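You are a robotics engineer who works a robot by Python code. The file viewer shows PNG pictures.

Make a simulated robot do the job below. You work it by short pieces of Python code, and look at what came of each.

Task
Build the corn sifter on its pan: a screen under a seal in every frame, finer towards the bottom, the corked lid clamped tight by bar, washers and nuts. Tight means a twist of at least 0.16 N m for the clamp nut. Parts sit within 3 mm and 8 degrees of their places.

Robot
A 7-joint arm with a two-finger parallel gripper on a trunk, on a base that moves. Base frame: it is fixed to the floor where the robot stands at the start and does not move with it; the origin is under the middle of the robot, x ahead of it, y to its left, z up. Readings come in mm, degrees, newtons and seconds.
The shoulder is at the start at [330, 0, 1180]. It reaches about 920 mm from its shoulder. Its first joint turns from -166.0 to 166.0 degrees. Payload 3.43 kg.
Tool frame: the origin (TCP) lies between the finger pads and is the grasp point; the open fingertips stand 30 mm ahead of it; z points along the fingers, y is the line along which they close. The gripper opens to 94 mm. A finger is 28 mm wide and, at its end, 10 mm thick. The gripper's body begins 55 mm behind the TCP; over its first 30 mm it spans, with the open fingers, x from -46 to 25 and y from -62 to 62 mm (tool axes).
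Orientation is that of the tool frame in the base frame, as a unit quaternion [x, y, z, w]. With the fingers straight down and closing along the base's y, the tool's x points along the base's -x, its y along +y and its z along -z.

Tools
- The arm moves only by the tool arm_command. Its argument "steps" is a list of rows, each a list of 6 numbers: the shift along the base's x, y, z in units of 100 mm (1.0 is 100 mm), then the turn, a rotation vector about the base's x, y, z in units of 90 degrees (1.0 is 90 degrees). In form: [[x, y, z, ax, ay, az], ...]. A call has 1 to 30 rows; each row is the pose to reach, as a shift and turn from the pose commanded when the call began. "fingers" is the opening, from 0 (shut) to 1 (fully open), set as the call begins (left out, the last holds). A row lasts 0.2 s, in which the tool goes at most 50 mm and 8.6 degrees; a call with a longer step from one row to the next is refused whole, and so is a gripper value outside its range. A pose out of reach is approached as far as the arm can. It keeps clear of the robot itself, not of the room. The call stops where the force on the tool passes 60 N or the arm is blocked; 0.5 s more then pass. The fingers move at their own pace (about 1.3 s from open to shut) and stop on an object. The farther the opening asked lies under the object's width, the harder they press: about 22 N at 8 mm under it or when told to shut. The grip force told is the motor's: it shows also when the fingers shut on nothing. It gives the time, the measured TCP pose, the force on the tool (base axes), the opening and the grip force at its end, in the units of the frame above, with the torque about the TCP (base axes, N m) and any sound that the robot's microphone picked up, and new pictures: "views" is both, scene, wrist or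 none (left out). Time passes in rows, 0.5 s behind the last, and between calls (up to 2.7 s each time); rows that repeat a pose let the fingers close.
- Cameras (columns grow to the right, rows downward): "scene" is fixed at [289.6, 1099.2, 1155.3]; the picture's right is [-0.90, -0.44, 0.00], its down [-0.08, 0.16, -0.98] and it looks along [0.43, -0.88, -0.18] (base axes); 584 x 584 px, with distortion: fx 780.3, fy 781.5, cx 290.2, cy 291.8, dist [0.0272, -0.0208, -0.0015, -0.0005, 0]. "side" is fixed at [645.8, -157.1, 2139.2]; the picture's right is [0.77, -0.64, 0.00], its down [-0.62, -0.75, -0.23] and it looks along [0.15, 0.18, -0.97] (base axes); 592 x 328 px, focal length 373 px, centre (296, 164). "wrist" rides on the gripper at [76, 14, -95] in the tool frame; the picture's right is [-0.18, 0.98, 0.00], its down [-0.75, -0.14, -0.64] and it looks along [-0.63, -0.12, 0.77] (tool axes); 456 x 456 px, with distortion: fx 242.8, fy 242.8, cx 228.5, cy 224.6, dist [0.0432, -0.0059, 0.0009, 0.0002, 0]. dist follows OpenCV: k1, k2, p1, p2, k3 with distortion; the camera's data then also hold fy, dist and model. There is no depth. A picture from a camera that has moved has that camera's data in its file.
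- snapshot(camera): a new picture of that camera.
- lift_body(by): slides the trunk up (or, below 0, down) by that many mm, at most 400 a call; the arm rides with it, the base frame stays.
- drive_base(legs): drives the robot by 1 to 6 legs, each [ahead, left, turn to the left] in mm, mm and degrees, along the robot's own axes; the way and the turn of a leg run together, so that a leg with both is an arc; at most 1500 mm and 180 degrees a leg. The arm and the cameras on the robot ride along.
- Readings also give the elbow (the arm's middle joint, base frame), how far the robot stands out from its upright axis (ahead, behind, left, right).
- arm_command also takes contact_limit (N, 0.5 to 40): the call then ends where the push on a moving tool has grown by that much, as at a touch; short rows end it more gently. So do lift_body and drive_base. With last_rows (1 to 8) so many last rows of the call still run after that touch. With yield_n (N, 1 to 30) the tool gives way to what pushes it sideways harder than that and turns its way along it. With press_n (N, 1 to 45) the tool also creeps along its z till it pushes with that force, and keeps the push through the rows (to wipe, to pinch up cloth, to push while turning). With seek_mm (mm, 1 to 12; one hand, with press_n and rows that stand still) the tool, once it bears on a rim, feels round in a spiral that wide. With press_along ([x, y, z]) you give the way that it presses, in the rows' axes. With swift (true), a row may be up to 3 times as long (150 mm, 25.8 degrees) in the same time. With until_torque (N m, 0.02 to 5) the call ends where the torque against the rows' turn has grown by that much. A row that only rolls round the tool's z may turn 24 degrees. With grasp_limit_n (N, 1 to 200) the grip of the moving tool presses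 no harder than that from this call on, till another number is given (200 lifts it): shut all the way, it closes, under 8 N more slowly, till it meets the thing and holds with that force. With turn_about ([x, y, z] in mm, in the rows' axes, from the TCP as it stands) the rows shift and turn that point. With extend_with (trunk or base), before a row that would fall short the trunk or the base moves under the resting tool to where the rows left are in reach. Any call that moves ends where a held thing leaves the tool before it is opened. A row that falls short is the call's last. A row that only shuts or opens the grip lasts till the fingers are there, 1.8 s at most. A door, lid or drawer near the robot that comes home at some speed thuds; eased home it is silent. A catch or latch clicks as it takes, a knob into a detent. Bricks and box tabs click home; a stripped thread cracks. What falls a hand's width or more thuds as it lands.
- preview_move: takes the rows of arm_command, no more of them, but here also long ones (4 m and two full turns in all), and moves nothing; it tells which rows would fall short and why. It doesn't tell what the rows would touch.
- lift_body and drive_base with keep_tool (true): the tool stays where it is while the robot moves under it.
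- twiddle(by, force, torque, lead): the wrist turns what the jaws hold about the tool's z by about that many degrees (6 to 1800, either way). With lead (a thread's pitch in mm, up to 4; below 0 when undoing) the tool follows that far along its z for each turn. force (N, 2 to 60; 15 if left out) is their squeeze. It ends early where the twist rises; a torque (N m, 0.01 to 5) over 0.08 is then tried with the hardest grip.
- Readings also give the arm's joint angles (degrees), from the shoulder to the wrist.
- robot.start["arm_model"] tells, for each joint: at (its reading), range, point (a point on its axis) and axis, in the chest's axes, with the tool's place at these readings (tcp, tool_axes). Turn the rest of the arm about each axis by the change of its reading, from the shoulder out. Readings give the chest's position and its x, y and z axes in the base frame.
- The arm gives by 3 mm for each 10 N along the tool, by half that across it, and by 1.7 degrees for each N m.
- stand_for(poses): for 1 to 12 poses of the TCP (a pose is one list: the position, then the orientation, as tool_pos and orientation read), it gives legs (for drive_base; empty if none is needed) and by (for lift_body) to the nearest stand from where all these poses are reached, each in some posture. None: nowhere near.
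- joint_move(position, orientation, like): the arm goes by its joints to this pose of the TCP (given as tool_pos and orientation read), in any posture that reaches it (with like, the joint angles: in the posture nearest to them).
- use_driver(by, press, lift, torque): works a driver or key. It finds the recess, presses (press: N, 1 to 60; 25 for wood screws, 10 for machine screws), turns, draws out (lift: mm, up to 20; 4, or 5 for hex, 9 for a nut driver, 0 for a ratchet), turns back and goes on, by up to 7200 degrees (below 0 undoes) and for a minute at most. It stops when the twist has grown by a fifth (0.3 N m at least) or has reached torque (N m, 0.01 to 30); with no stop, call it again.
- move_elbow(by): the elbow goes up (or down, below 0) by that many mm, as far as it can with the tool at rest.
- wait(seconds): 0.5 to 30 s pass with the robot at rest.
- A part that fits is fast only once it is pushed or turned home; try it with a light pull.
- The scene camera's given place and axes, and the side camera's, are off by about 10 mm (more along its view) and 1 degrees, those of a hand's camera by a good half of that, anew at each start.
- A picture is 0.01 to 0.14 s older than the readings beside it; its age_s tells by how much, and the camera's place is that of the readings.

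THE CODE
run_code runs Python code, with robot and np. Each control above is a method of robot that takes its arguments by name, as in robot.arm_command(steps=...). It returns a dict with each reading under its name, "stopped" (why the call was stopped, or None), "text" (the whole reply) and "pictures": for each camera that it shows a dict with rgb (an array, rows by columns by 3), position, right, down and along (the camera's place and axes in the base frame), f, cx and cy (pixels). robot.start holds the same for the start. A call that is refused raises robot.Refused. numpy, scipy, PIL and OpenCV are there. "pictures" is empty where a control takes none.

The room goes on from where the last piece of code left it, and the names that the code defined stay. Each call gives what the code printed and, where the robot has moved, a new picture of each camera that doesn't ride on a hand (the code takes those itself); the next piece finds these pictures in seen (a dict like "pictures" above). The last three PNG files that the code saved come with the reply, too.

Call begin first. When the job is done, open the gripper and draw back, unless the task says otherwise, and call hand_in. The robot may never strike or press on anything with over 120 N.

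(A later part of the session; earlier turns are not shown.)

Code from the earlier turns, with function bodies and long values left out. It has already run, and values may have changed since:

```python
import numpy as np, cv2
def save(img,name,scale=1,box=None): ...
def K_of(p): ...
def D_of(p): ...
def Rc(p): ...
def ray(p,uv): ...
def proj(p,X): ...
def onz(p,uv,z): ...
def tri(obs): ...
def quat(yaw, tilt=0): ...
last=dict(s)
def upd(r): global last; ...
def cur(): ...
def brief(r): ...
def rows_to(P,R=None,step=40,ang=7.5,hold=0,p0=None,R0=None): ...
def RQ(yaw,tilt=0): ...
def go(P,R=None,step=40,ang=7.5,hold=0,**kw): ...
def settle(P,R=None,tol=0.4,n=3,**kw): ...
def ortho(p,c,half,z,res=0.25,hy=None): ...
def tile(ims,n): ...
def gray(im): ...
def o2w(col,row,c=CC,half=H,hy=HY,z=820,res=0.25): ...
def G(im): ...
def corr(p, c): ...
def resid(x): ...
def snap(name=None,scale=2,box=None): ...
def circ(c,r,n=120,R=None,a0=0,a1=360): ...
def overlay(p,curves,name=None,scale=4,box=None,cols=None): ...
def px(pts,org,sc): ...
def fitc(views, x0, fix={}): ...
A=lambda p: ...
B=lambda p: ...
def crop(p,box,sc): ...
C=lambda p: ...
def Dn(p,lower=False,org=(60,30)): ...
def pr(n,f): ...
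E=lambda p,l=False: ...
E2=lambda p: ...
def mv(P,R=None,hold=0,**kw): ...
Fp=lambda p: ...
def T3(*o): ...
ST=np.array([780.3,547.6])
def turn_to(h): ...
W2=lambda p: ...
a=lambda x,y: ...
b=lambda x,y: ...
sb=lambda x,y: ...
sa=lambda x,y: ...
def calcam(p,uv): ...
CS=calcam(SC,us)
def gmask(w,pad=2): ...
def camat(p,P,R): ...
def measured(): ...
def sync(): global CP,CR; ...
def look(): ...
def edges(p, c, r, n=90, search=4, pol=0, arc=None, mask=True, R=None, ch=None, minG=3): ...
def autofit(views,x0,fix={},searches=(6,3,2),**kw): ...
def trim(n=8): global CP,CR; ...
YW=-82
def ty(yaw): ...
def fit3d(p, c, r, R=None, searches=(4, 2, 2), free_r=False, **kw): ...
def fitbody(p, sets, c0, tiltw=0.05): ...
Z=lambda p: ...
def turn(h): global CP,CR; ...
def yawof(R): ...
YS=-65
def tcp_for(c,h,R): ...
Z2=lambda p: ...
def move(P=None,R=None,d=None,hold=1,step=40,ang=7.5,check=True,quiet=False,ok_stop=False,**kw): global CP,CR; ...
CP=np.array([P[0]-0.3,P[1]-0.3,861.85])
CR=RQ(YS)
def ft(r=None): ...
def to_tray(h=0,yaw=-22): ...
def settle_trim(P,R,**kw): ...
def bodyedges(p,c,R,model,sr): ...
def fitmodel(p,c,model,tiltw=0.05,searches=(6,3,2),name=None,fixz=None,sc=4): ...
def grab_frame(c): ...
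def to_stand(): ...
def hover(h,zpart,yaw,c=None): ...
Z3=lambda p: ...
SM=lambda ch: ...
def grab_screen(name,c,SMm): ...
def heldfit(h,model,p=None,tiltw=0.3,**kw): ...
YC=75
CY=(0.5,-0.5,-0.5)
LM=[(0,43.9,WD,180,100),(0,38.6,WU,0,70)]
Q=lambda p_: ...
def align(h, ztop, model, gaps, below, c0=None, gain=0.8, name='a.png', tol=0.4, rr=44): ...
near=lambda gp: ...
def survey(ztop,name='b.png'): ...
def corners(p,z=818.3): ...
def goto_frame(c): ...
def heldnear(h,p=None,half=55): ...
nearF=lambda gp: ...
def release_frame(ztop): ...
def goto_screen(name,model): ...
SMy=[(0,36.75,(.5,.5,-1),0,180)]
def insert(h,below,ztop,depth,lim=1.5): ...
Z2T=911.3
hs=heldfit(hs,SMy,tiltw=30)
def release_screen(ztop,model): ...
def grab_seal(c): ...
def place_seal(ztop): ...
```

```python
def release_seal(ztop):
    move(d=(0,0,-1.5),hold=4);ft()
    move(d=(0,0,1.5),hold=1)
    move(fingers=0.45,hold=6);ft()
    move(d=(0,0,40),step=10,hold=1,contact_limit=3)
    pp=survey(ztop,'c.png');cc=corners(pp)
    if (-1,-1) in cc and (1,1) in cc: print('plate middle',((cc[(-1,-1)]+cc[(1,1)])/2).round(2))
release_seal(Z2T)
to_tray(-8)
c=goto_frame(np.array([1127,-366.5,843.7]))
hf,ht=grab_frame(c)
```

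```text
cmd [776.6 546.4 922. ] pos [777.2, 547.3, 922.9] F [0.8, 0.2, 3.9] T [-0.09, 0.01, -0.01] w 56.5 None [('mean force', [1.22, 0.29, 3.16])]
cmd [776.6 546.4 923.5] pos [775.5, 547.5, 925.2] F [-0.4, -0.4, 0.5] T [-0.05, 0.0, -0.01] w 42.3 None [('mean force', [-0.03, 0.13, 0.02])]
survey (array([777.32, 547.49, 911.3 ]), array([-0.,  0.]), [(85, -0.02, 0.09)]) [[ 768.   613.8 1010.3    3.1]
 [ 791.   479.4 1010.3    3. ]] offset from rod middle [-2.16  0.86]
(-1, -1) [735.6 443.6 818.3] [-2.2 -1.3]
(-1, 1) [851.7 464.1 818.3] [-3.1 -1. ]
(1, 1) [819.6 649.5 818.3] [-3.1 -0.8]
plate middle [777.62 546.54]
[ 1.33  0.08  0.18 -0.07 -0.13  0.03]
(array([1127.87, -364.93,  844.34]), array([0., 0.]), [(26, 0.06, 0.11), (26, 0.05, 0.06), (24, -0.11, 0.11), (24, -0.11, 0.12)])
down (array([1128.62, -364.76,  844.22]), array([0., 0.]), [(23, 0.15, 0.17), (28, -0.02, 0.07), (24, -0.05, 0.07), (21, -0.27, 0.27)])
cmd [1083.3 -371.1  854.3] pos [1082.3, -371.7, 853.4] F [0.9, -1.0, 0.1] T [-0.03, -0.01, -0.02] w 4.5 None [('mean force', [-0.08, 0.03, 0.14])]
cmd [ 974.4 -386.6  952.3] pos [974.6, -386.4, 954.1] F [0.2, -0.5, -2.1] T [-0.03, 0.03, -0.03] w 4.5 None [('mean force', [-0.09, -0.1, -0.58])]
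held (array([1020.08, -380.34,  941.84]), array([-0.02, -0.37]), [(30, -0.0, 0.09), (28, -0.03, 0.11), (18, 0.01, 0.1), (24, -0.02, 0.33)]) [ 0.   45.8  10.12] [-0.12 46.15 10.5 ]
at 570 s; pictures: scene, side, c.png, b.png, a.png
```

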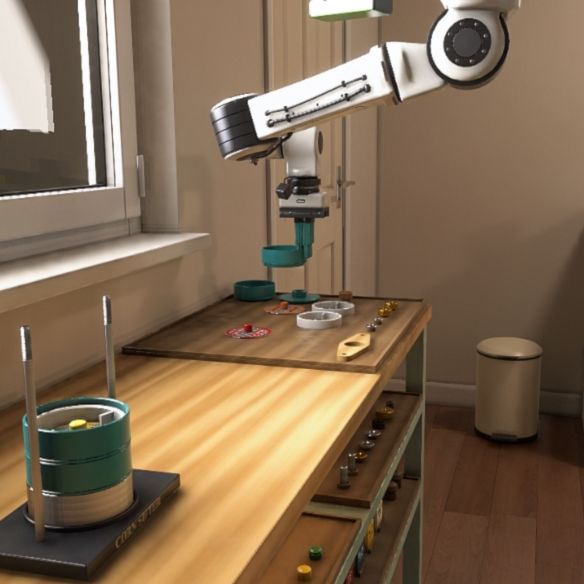

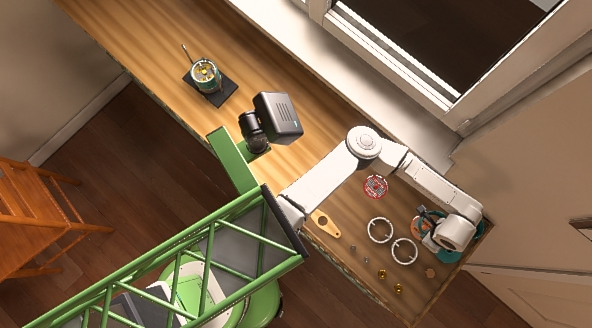

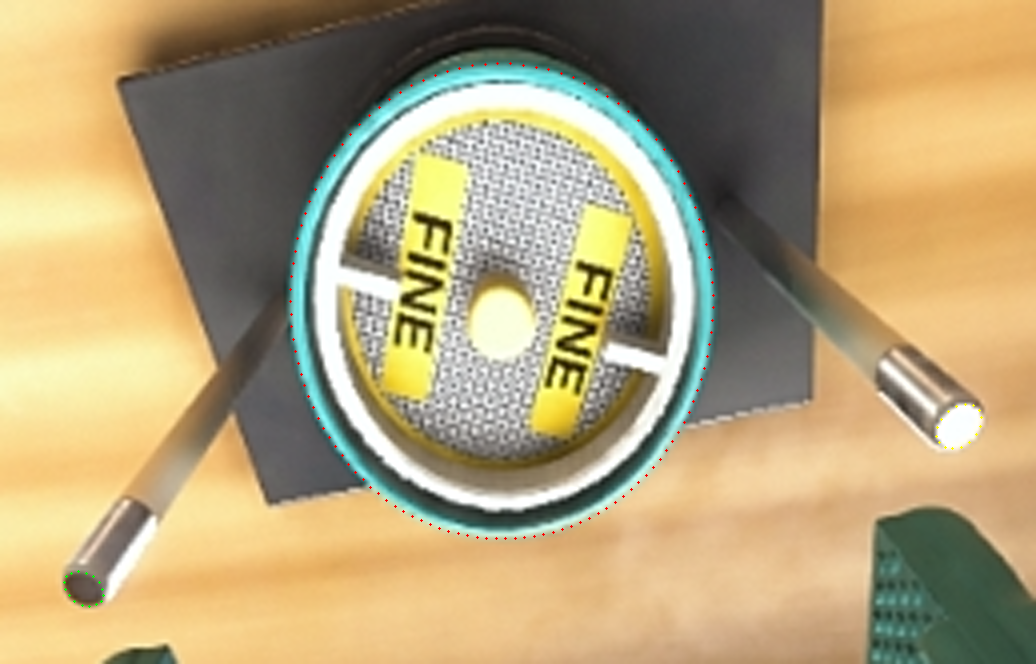

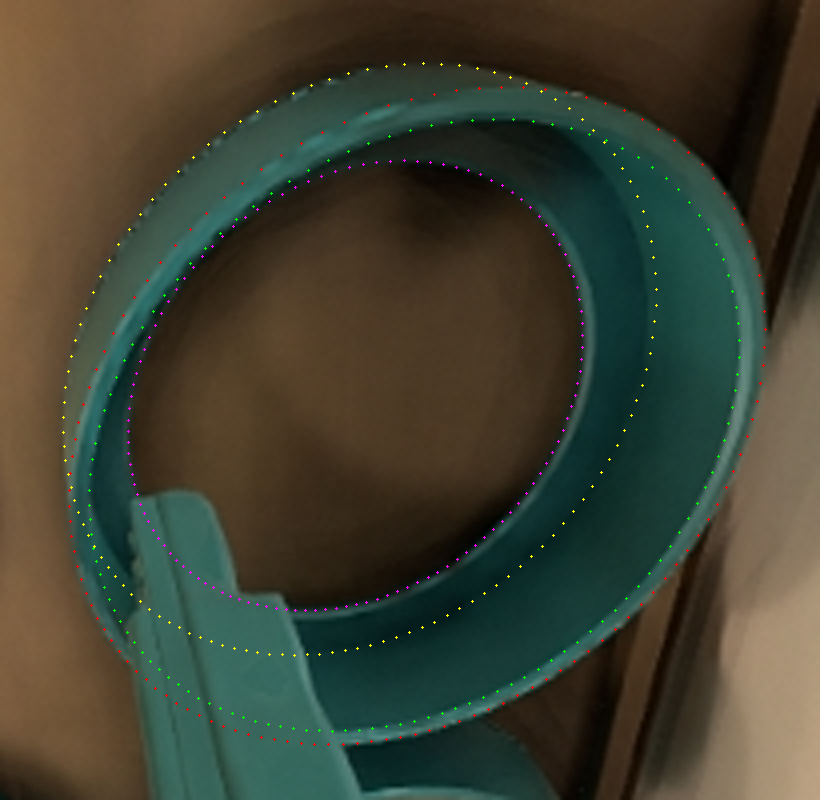

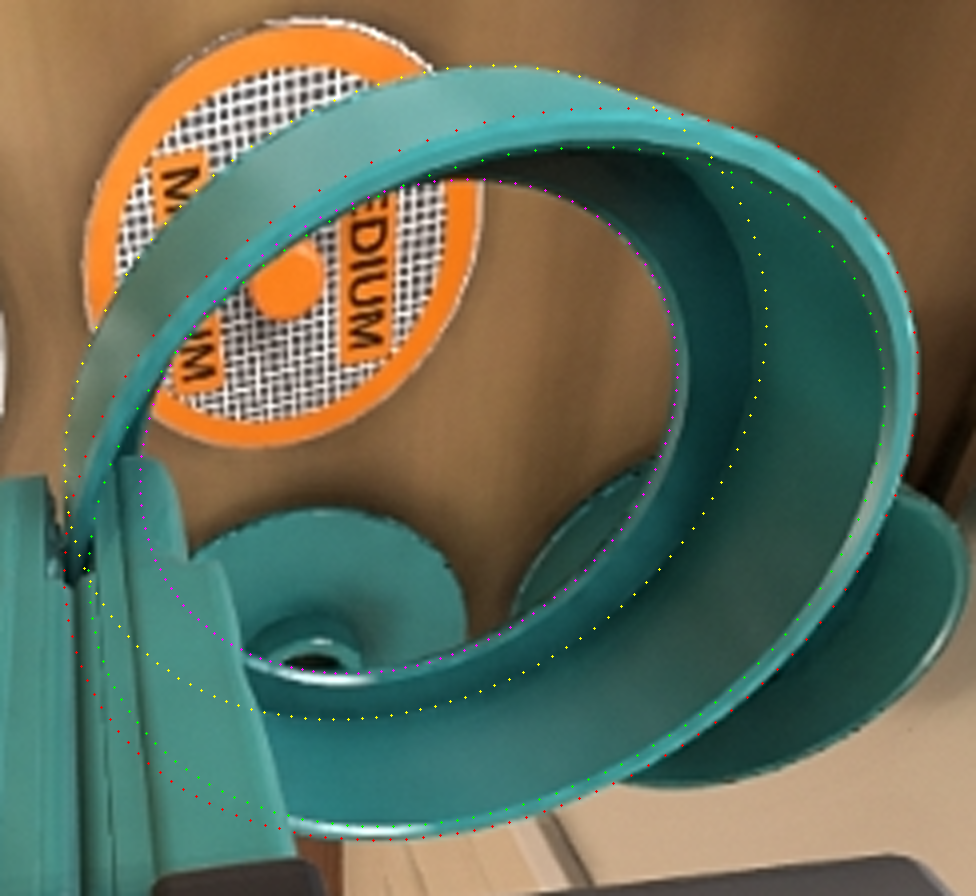

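```python
def place_frame(ztop,bias=(0,0,0)):
    to_stand()
    print(hover(hf,ztop+36+45,YS))
    hn=heldnear(hf);print(hf,hn);hn=hn[0]
    if np.linalg.norm(hn-hf)>2: raise Exception('held fit')
    c,d=align(hn,ztop,nearF,[45,28,15],36,tol=0.5,rr=48)
    move(d=np.array(bias)+[0,0,-10],hold=1,step=5,contact_limit=3);ft()
    r=move(d=(0,0,-16),hold=1,step=1.2,contact_limit=2.5,ok_stop=True,check=False);ft();print('frame top',CP[2]-hf[2])
    r=move(d=(0,0,-1.3),hold=4);ft()
    sc=robot.snapshot(camera='scene')['pictures']['scene']
    overlay(corr(sc,CS),[circ([*ST,ztop+30.3],48)],'b.png',4,(0,300,200,584))
place_frame(Z2T,(0.2,-0.2,0))
```

```text
[-0.53  1.74  0.    0.06  0.1   0.07]
[-0.11942108 46.14675439 10.5       ] (array([-0.57763214, 47.22403923, 10.5       ]), [(22, 0.01, 0.19)])
45 [779.07 547.91 911.3 ] [(28, -0.0, 0.06)] d [-2.4   0.27] tool [ 1.26 -2.06]
28 [779.42 549.64 911.3 ] [(28, 0.0, 0.07)] d [-0.13  1.78] tool [1.67 0.64]
15 [779.69 549.38 911.3 ] [(24, 0.01, 0.14)] d [0.24 0.1 ] tool [-0.02  0.26]
cmd [736.6 529.6 962.8] pos [736.5, 527.7, 962.1] F [0.2, 0.3, -0.6] T [-0.01, 0.02, 0.01] w 4.5 None []
cmd [736.6 529.6 952. ] pos [736.2, 528.4, 952.2] F [-0.4, 0.3, -0.3] T [-0.04, 0.02, -0.07] w 4.5 stopped in row 12: the force on the tool [('stopped in row 12', "the force on the tool changed by as much as was asked; the commanded pose now lies on the row's line, as far along as the tool got")]
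frame top 941.5487996438654
cmd [736.6 529.6 950.7] pos [735.7, 528.3, 952.0] F [-0.5, -0.1, 3.0] T [0.01, 0.0, 0.02] w 4.5 None [('mean force', [-0.35, 0.05, 3.1])]
at 592 s; pictures: scene, side, a.png, b.png
```

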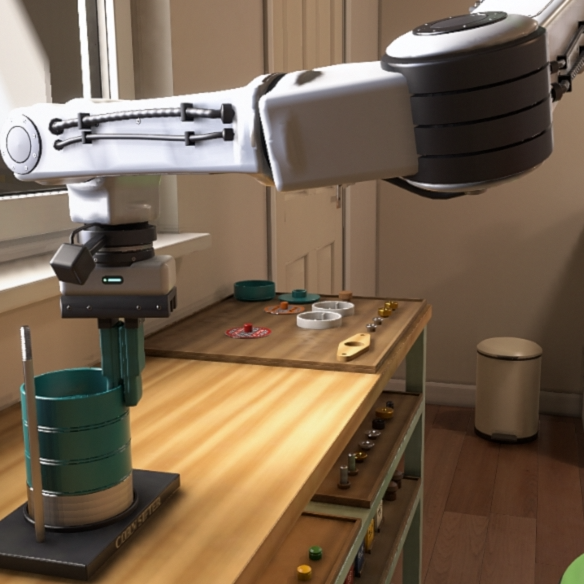

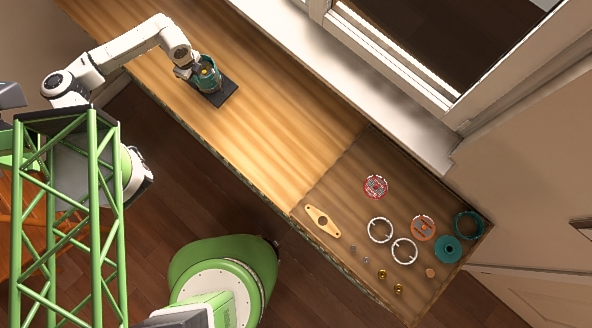

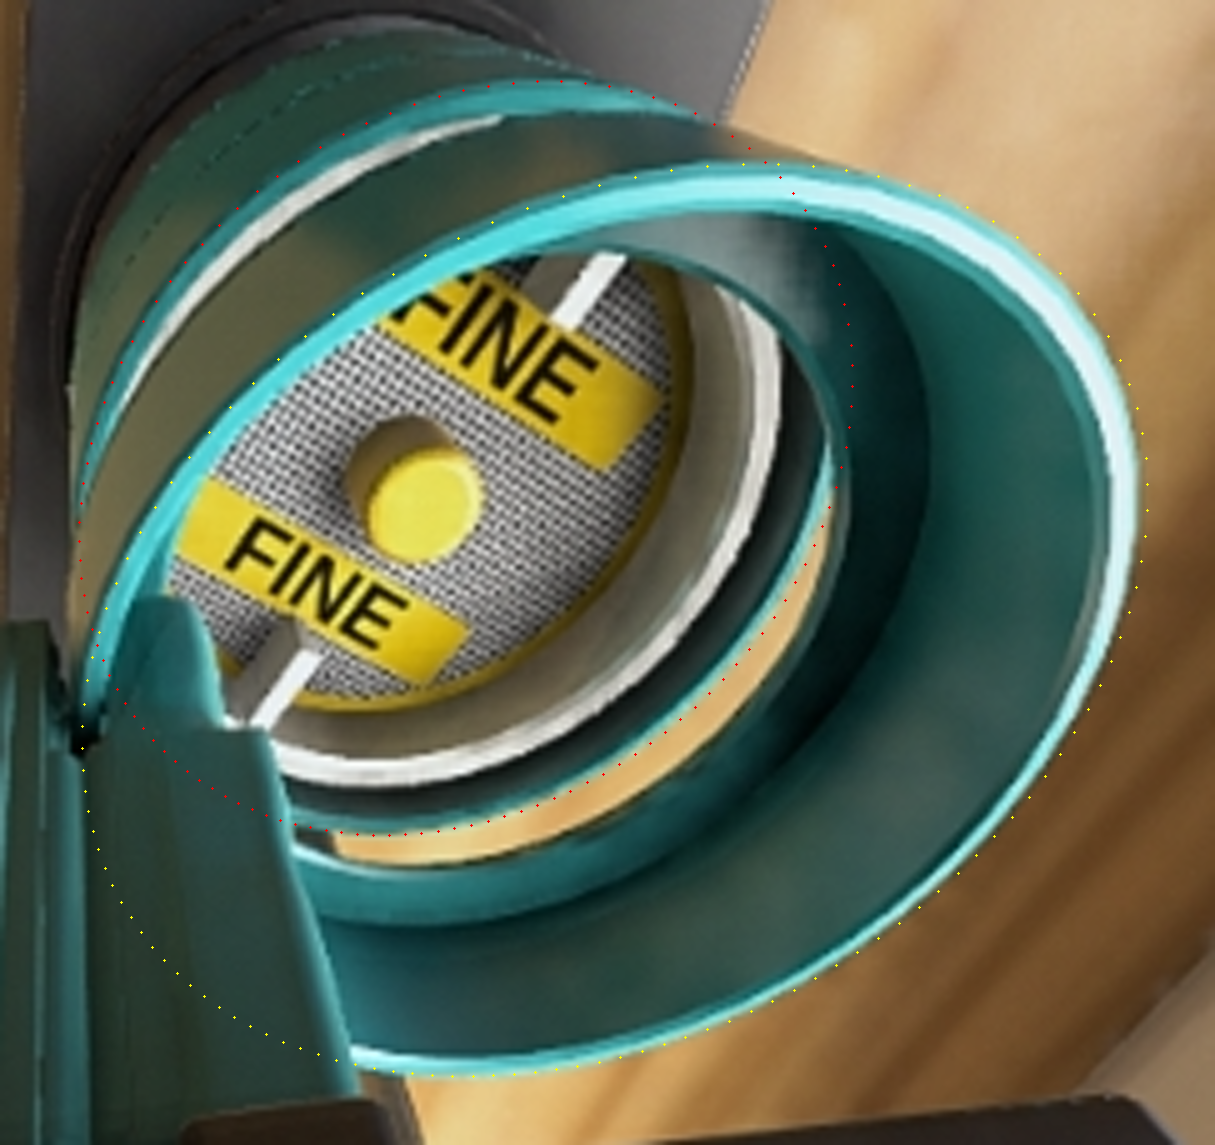

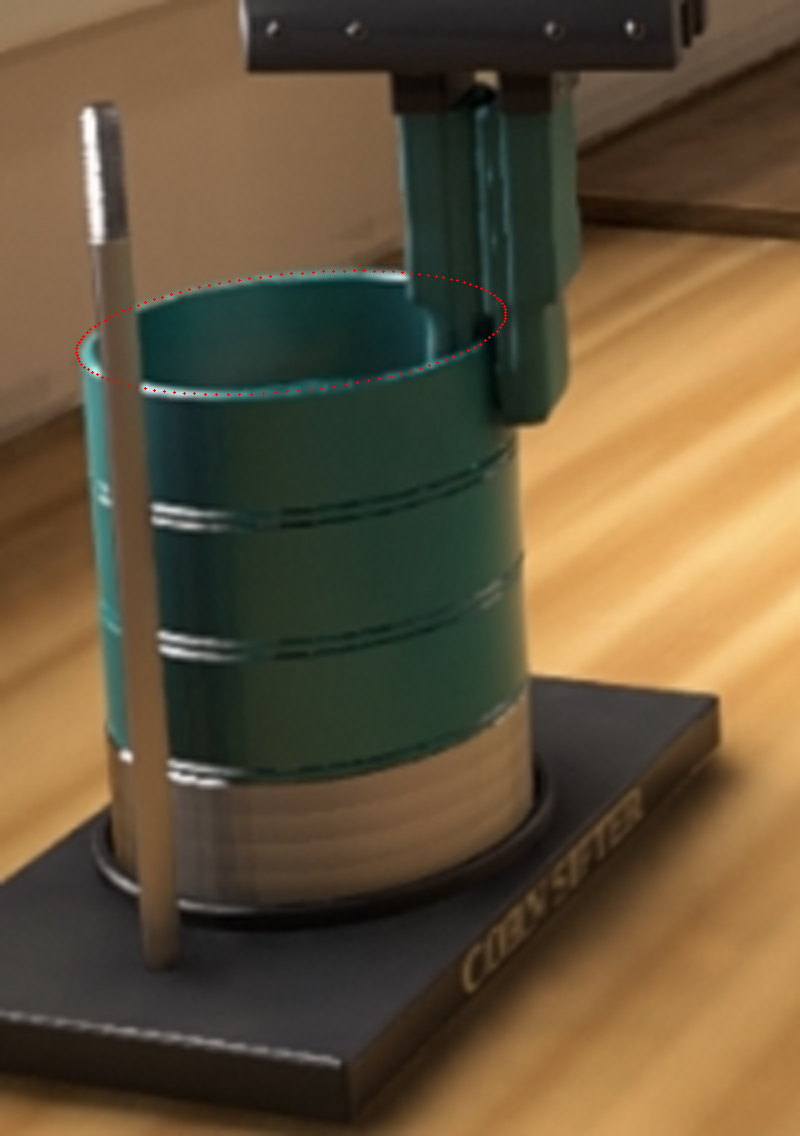

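```python
Z3T=941.5
release_frame(Z3T)
to_tray(-5,yaw=40)
SMo=[(0,36.65,(1,-.2,-.8),0,180)]
c=goto_screen('orange',SMo)
hs,ht=grab_screen('orange',c,SMo)
```

```text
cmd [736.6 529.6 952. ] pos [735.7, 528.4, 951.2] F [0.3, 0.0, 1.0] T [0.0, -0.03, -0.03] w 16.1 None [('mean force', [-0.03, -0.25, 0.14])]
frame (array([779.26, 549.3 , 941.  ]), array([-0.68,  0.48]), [(71, 0.01, 0.08)])
[ 1.03 -0.82  0.05  0.03 -0.08 -0.26]
(array([1020.05650292, -381.41861657,  811.        ,   36.6779964 ]), np.float64(0.0832348058482272), 66)
(array([1020.  , -381.4 ,  811.15]), array([-0.,  0.]), [(62, -0.01, 0.05)])
down (array([1020.93, -381.72,  810.59]), array([-0.,  0.]), [(53, -0.0, 0.05)])
cmd [1020.9 -381.7  844.5] pos [1020.8, -379.8, 844.1] F [0.0, -1.0, 0.6] T [-0.01, -0.05, 0.05] w 14.6 None [('mean force', [-0.08, -0.14, 0.11])]
cmd [1020.9 -381.7  924.5] pos [1020.4, -380.1, 924.7] F [-0.3, -0.1, -0.7] T [-0.01, -0.01, 0.0] w 14.6 None [('mean force', [0.04, -0.21, 0.23])]
held (array([1019.98, -381.47,  891.62]), array([-0.04,  0.16]), [(52, -0.01, 0.04)]) [ 0.    0.   33.91] [ 0.91  0.38 32.88]
at 616 s; pictures: scene, side, c.png, b.png, a.png
```

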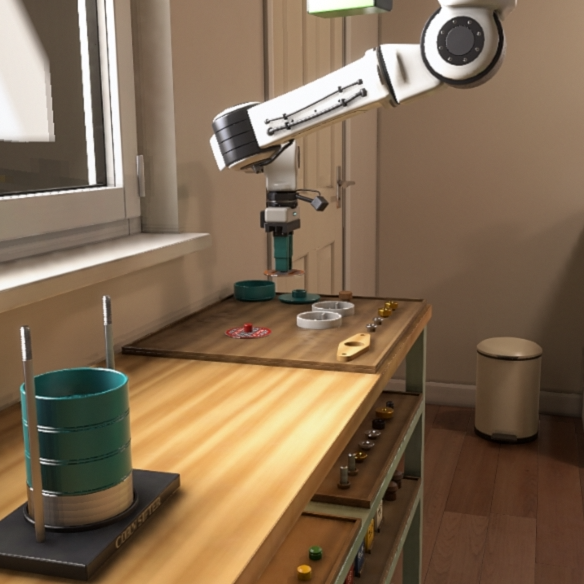

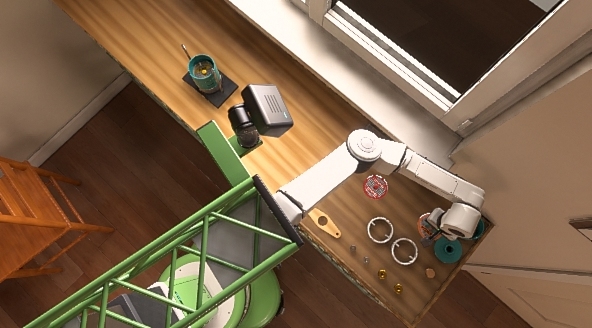

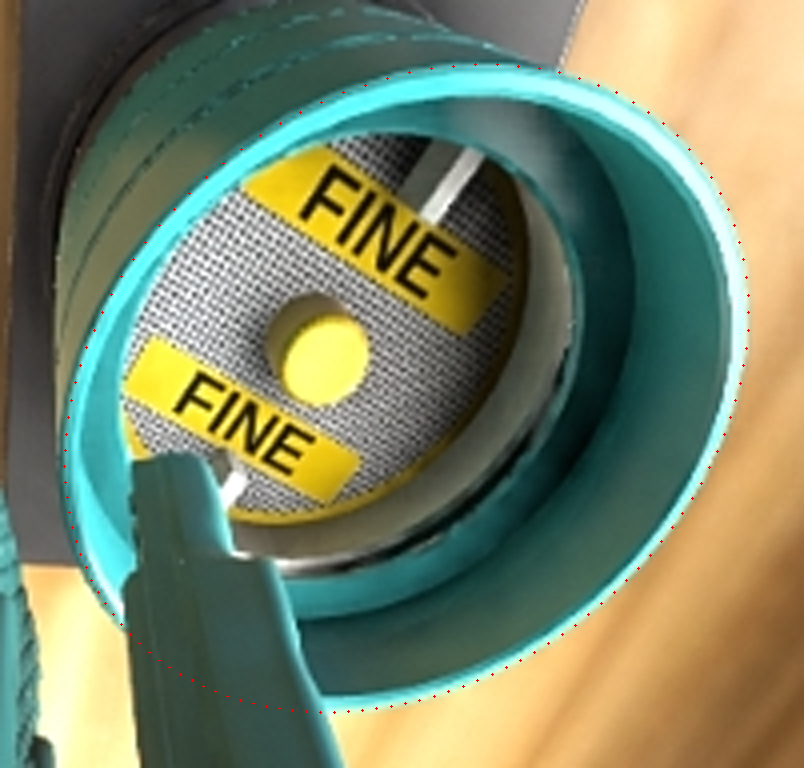

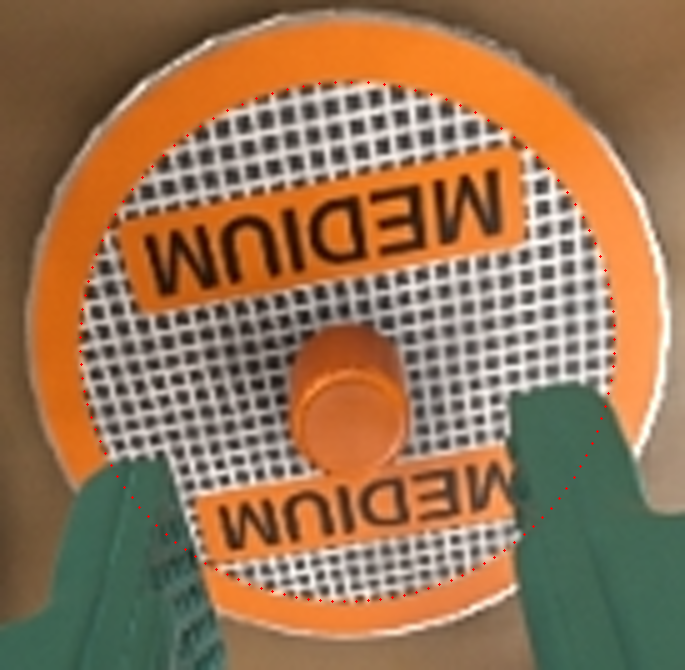

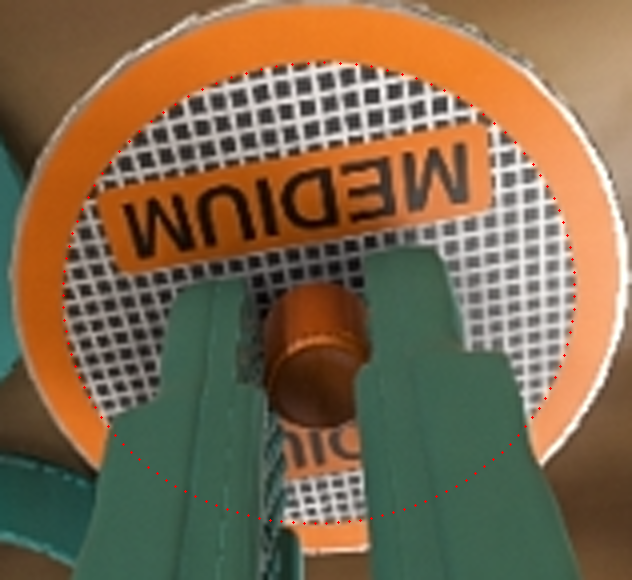

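```python
def place_screen(ztop,model):
    to_stand()
    print(hover(hs,ztop+3+50,YC))
    heldfit(hs,model,tiltw=30)
    h=np.array([hs[0]-0.3,0.45,hs[2]])
    c,d=align(h,ztop,near,[50,25,12,5],3,tol=0.45)
    return insert(h,3,ztop,26.5)
dep=place_screen(Z3T,SMo)
if dep>24: release_screen(Z3T,SMo)
```

```text
[-1.18  0.6   1.55  0.    0.   -0.11]
held [ 0.59  0.47 33.73] [-0.  0.] [(50, -0.0, 0.13)]
50 [777.31 549.17 941.5 ] [(32, 0.05, 0.15)] d [-3.    1.26] tool [-0.44  3.22]
25 [778.02 549.64 941.5 ] [(25, 0.04, 0.21)] d [0.11 0.72] tool [-0.73  0.08]
12 [777.09 549.64 941.5 ] [(28, 0.05, 0.19)] d [-0.91  0.14] tool [0.1  0.91]
5 [777.88 549.06 941.5 ] [(27, 0.02, 0.11)] d [ 0.61 -0.55] tool [ 0.37 -0.73]
 fine [778.41 548.56 941.5 ] [(27, 0.02, 0.11)] d [ 0.65 -0.61]
 fine [778.46 548.85 941.5 ] [(27, 0.01, 0.14)] d [0.18 0.17]
cmd [778.9 549.2 972.4] pos [779.3, 549.5, 972.2] F [0.1, 0.0, -1.0] T [0.0, -0.01, 0.02] w 14.6 None [('mean force', [-0.25, -0.21, 0.31])]
cmd [778.9 549.2 952.2] pos [777.6, 548.3, 952.3] F [-0.4, -0.9, 1.6] T [-0.02, -0.06, 0.0] w 14.6 stopped in row 16: the force on the tool [('stopped in row 16', "the force on the tool changed by as much as was asked; the commanded pose now lies on the row's line, as far along as the tool got")]
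depth 25.22829403256503
cmd [778.9 549.2 951.5] pos [777.8, 549.9, 952.8] F [1.1, -0.6, 1.3] T [0.0, -0.03, 0.01] w 14.6 None [('mean force', [0.26, -0.33, 1.26])]
frame (array([778.61, 549.37, 942.56]), array([0.01, 0.74]), [(56, 0.01, 0.14)])
screen (array([777.67, 549.84, 919.99]), array([-0.29,  0.17]), [(61, -0.0, 0.04)]) rel [ -0.9   0.5 -22.6]
at 647 s; pictures: scene, side, a.png, b.png, c.png
```

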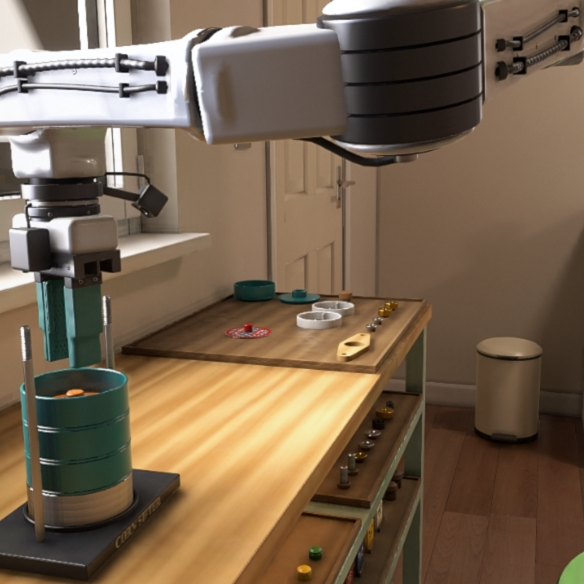

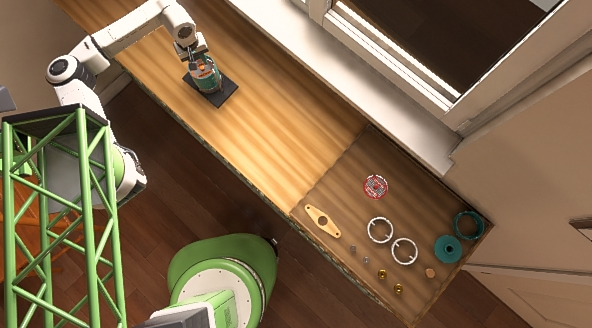

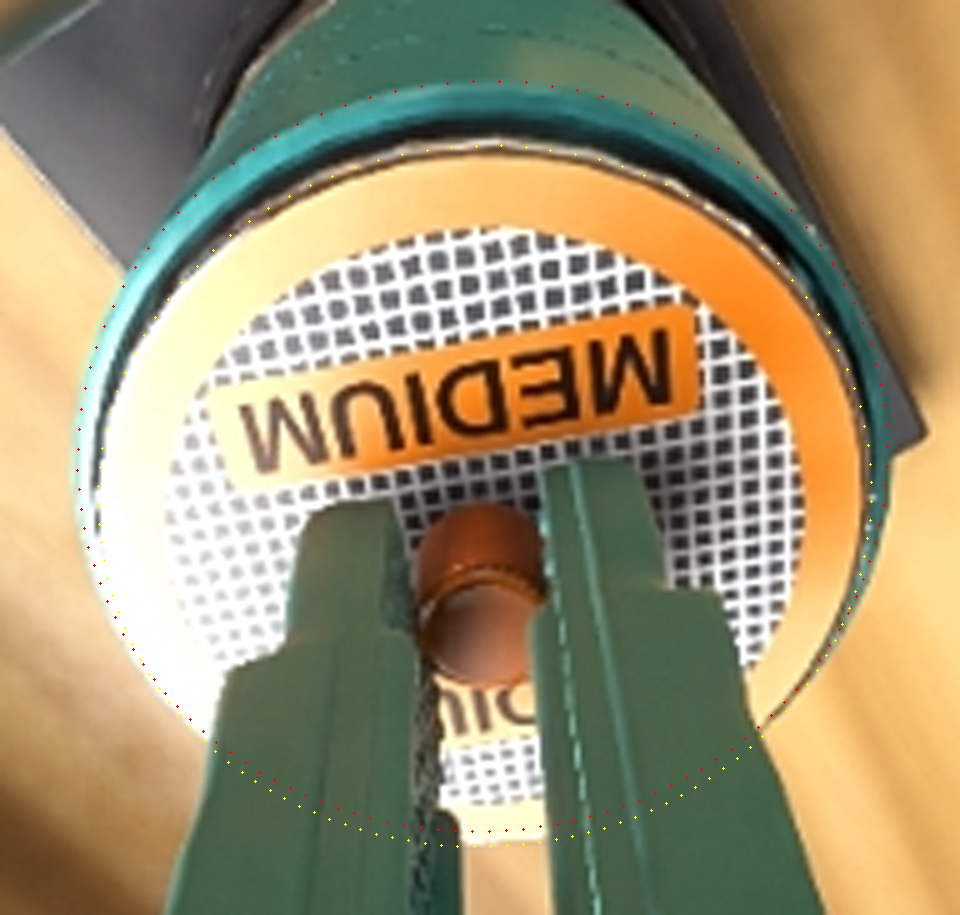

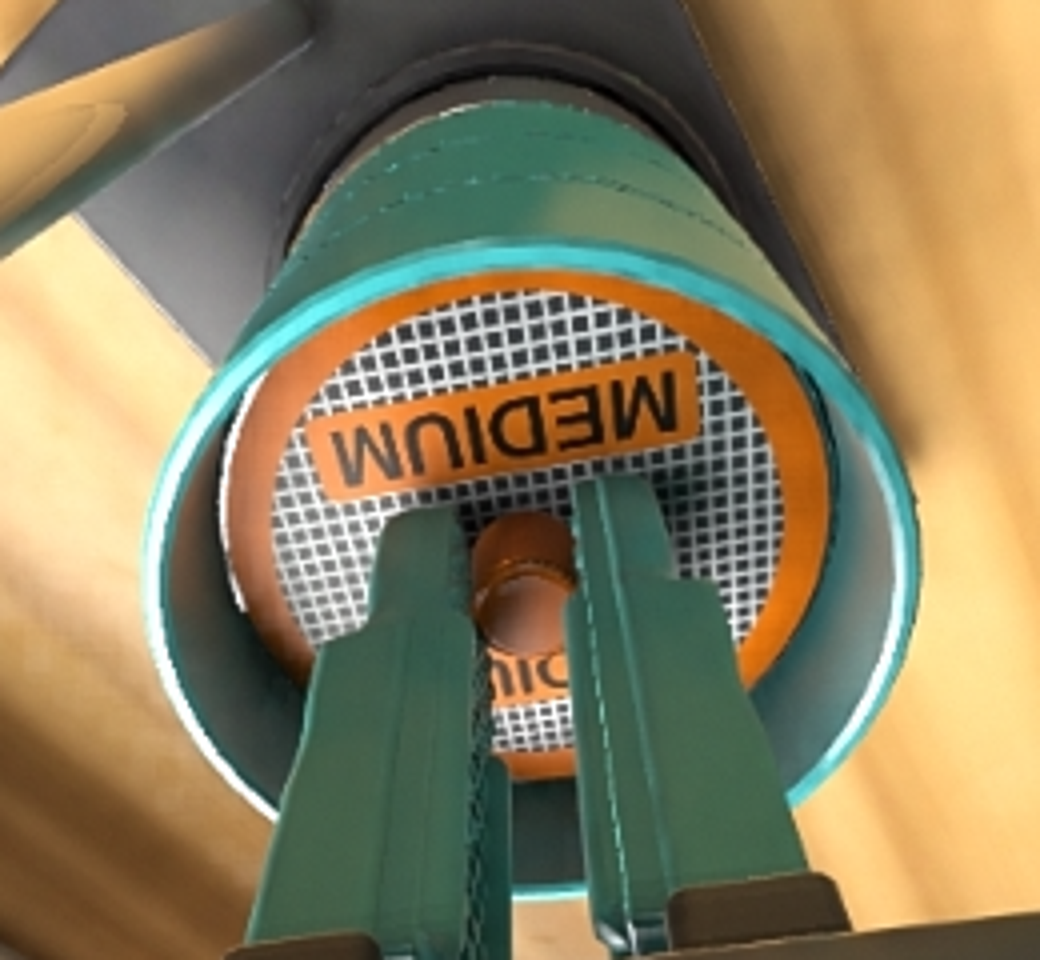

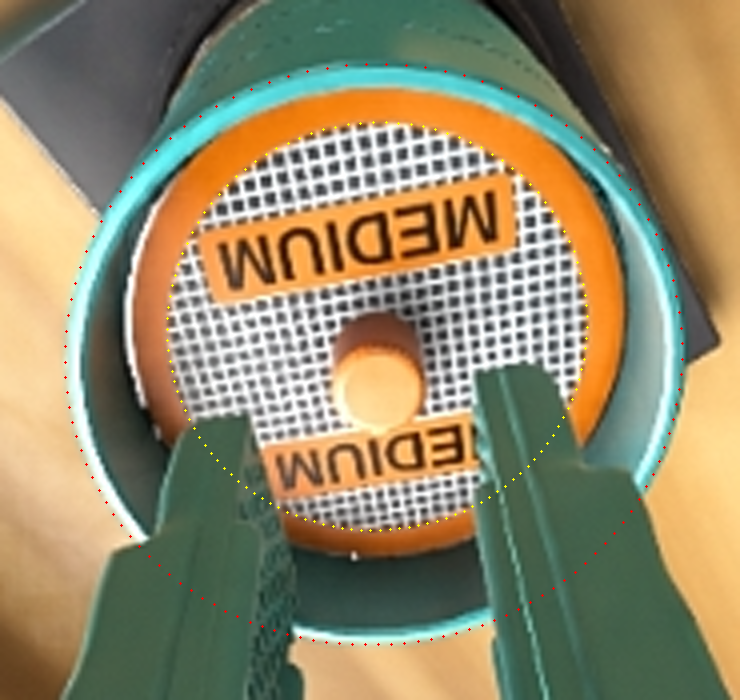

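```python
to_tray(0,yaw=-22)
hl0=grab_seal(np.array([897.6,-287.5]))
import shutil;shutil.copy('a.png','c.png')
hl,dep=place_seal(Z3T)
```

```text
[-1.28  0.62 -0.35  0.33  0.17 -0.09]
(array([ 899.01, -286.85,  826.53]), array([-0., -0.]), [(20, -0.0, 0.09), (34, -0.0, 0.03)])
cmd [ 898.7 -287.2  844. ] pos [898.7, -288.1, 843.8] F [-0.2, 0.2, 0.2] T [0.0, 0.01, -0.01] w 40.0 None [('mean force', [0.07, -0.3, -0.39])]
cmd [ 898.7 -287.2  844. ] pos [899.0, -288.2, 843.9] F [0.0, 0.6, -0.2] T [-0.02, -0.01, -0.01] w 56.6 None [('mean force', [-0.03, 0.01, -0.31])]
held [ 2.12  1.19 16.32] [-0.47  0.8 ] [(20, -0.02, 0.09), (29, -0.01, 0.12)]
[-1.53  1.12 -0.08 -0.12  0.02 -0.07]
held [ 1.36  0.57 16.28] [-0.3  -0.13] [(23, -0.05, 0.09), (26, 0.01, 0.07)]
h [9.86864534e-03 2.05509614e-01 1.76800000e+01]
45 [778.12 549.49 941.5 ] [(33, 0.01, 0.2)] d [-2.01  2.89] tool [-2.27  2.69]
20 [778.28 549.06 941.5 ] [(27, 0.03, 0.17)] d [-0.24  0.15] tool [-0.08  0.27]
8 [778.93 548.65 941.5 ] [(28, 0.04, 0.24)] d [ 0.6  -0.38] tool [ 0.21 -0.68]
3 [778.34 548.8  941.5 ] [(27, 0.02, 0.2)] d [-0.47  0.07] tool [0.05 0.47]
 fine [777.96 548.8  941.5 ] [(27, 0.02, 0.13)] d [-0.47  0.01]
 fine [777.59 548.8  941.5 ] [(27, 0.02, 0.17)] d [-0.46  0.  ]
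 fine [777.2 548.8 941.5] [(27, 0.02, 0.14)] d [-0.48  0.  ]
cmd [777.9 548.8 972.2] pos [778.4, 548.0, 971.2] F [-0.2, 0.8, 0.0] T [-0.03, -0.04, 0.02] w 56.6 None [('mean force', [-0.31, 0.01, -0.17])]
cmd [777.9 548.8 953.3] pos [777.8, 548.7, 953.0] F [-0.1, -0.8, 0.6] T [0.05, -0.02, -0.04] w 56.6 stopped in row 15: the force on the tool [('stopped in row 15', "the force on the tool changed by as much as was asked; the commanded pose now lies on the row's line, as far along as the tool got")]
depth 23.865748676281214
at 709 s; pictures: scene, side, c.png, a.png, b.png
```

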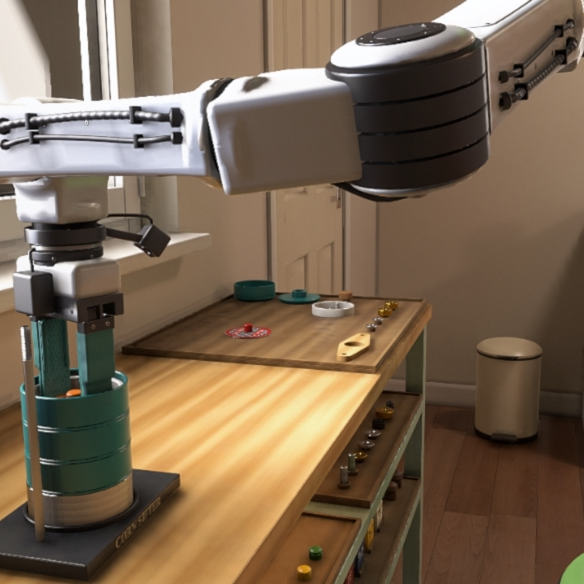

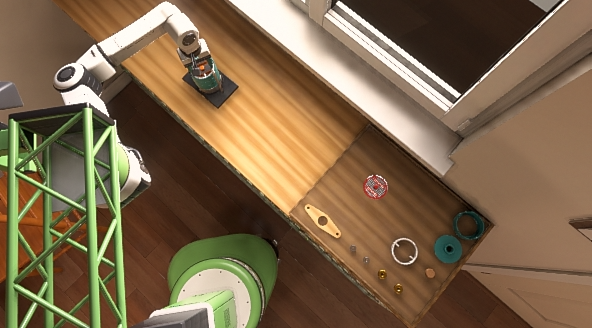

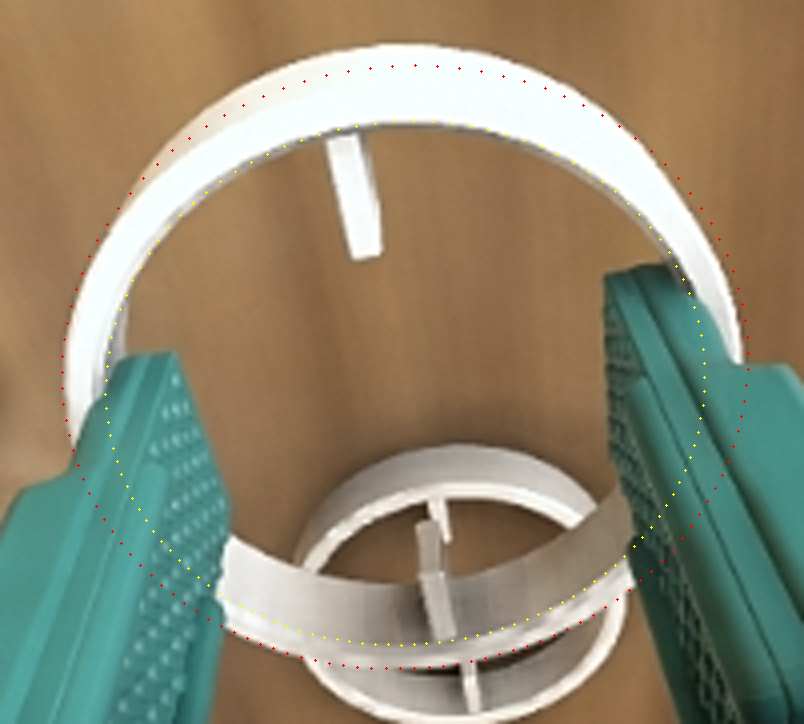

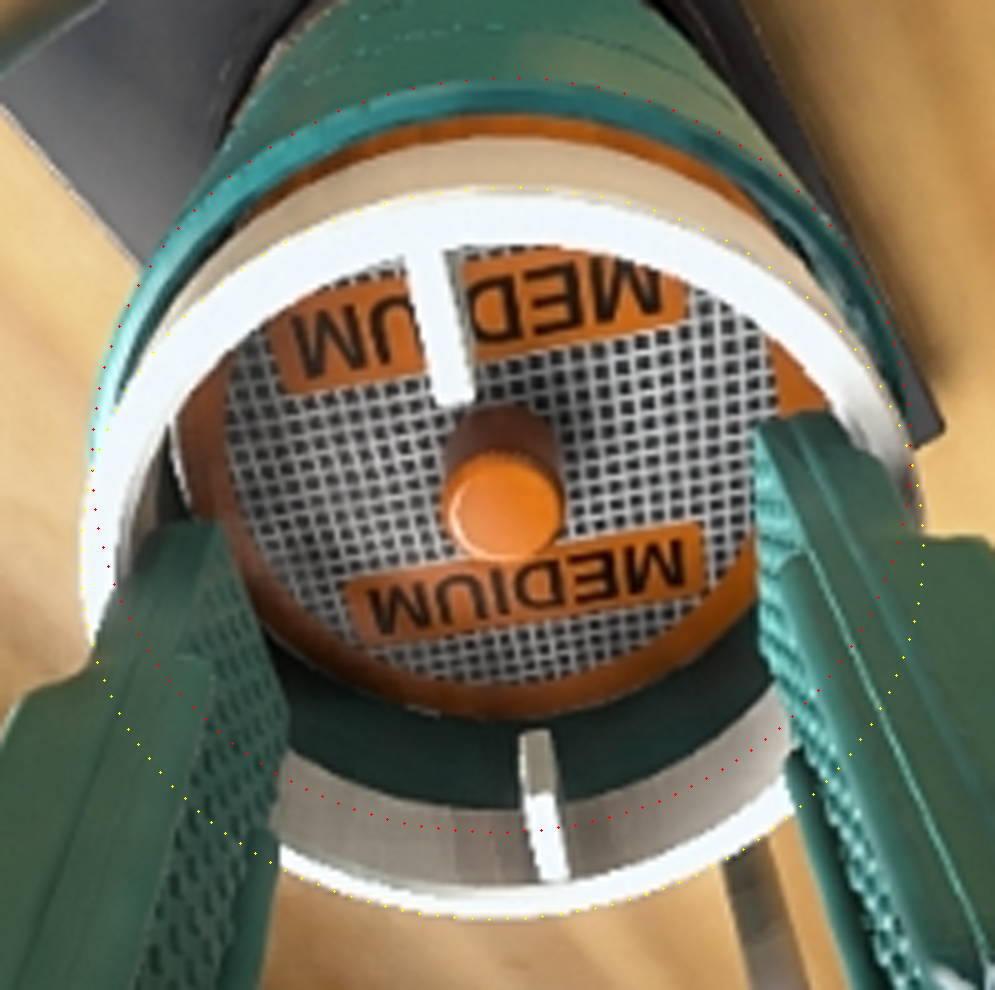

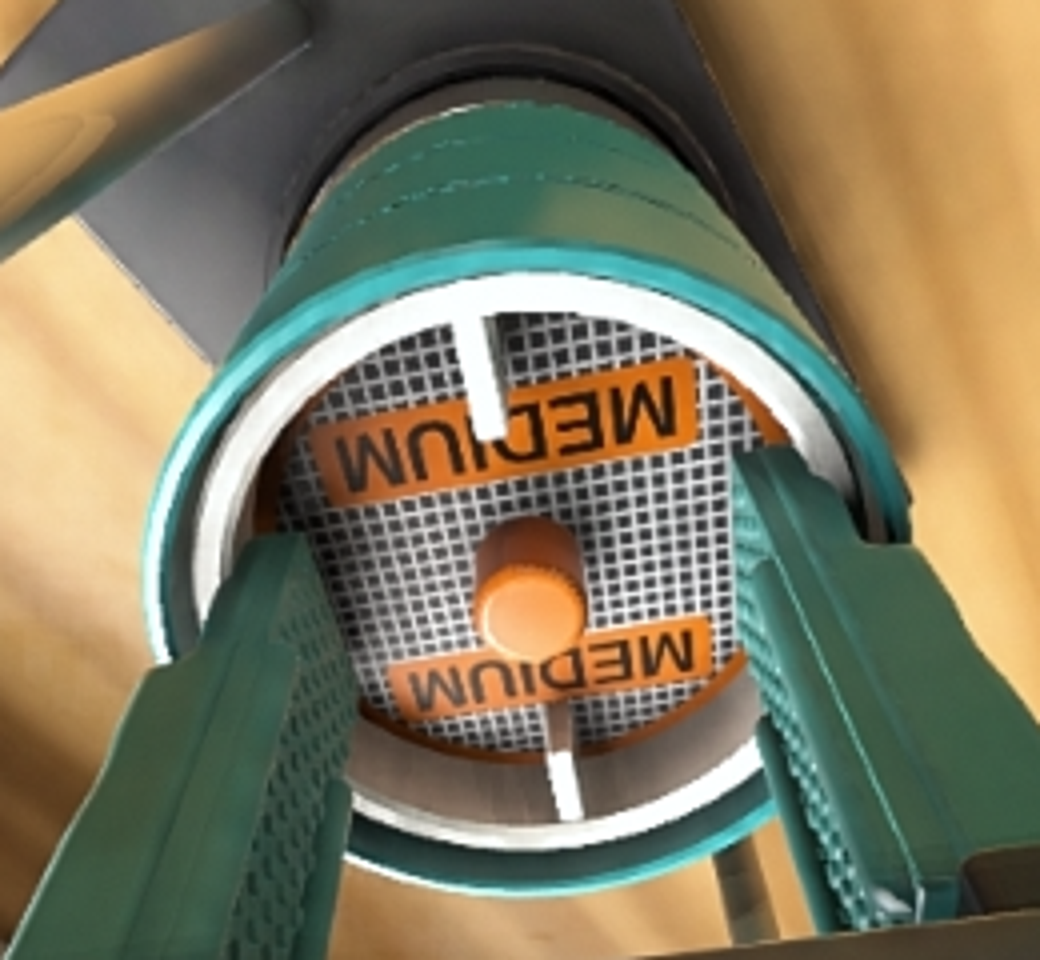

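```python
release_seal(Z3T)
to_tray(-15)
c=goto_frame(np.array([1142.5,-471.5,843.9]))
hf,ht=grab_frame(c)
```

```text
cmd [777.9 548.8 951.8] pos [777.8, 548.7, 952.8] F [-0.5, -1.0, 2.5] T [0.12, 0.01, 0.0] w 56.6 None [('mean force', [-0.22, -1.25, 3.67])]
cmd [777.9 548.8 953.3] pos [777.7, 548.4, 953.1] F [1.0, -0.3, -0.6] T [-0.02, -0.04, 0.01] w 41.9 None [('mean force', [-0.13, 0.07, 0.18])]
survey (array([778.83, 549.48, 941.5 ]), array([-0.,  0.]), [(85, -0.1, 0.11)]) [[ 768.8  615.9 1010.3    3.1]
 [ 791.9  481.6 1010.3    2.9]] offset from rod middle [-1.54  0.7 ]
(-1, -1) [737.5 445.6 818.3] [-0.3  0.7]
(-1, 1) [853.3 465.9 818.3] [-1.4  0.8]
(1, 1) [820.9 652.2 818.3] [-1.8  1.8]
plate middle [779.22 548.88]
[1.68 0.05 0.7  0.14 0.03 0.17]
(array([1143.74, -473.31,  842.71]), array([0., 0.]), [(25, 0.01, 0.05), (28, 0.01, 0.07), (24, -0.04, 0.08), (23, -0.07, 0.08)])
down (array([1144.35, -472.41,  844.93]), array([0., 0.]), [(24, 0.06, 0.07), (28, -0.04, 0.08), (23, 0.0, 0.06), (21, -0.19, 0.19)])
cmd [1099.  -478.8  852.7] pos [1097.0, -478.2, 852.5] F [0.0, -0.3, -0.2] T [0.03, 0.01, -0.04] w 4.1 None [('mean force', [0.07, 0.36, 0.01])]
cmd [ 990.1 -494.3  950.7] pos [988.2, -495.2, 950.9] F [-0.7, -0.4, -1.0] T [0.01, 0.03, 0.0] w 4.1 None [('mean force', [-0.33, 0.1, -0.81])]
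held (array([1034.86, -487.4 ,  943.51]), array([0.75, 0.07]), [(29, 0.11, 0.17), (11, -0.74, 0.74), (20, 0.06, 0.19), (28, -0.18, 0.18)]) [ 0.   45.8   7.78] [ 0.6  45.29  7.2 ]
at 742 s; pictures: scene, side, c.png, b.png, a.png
```

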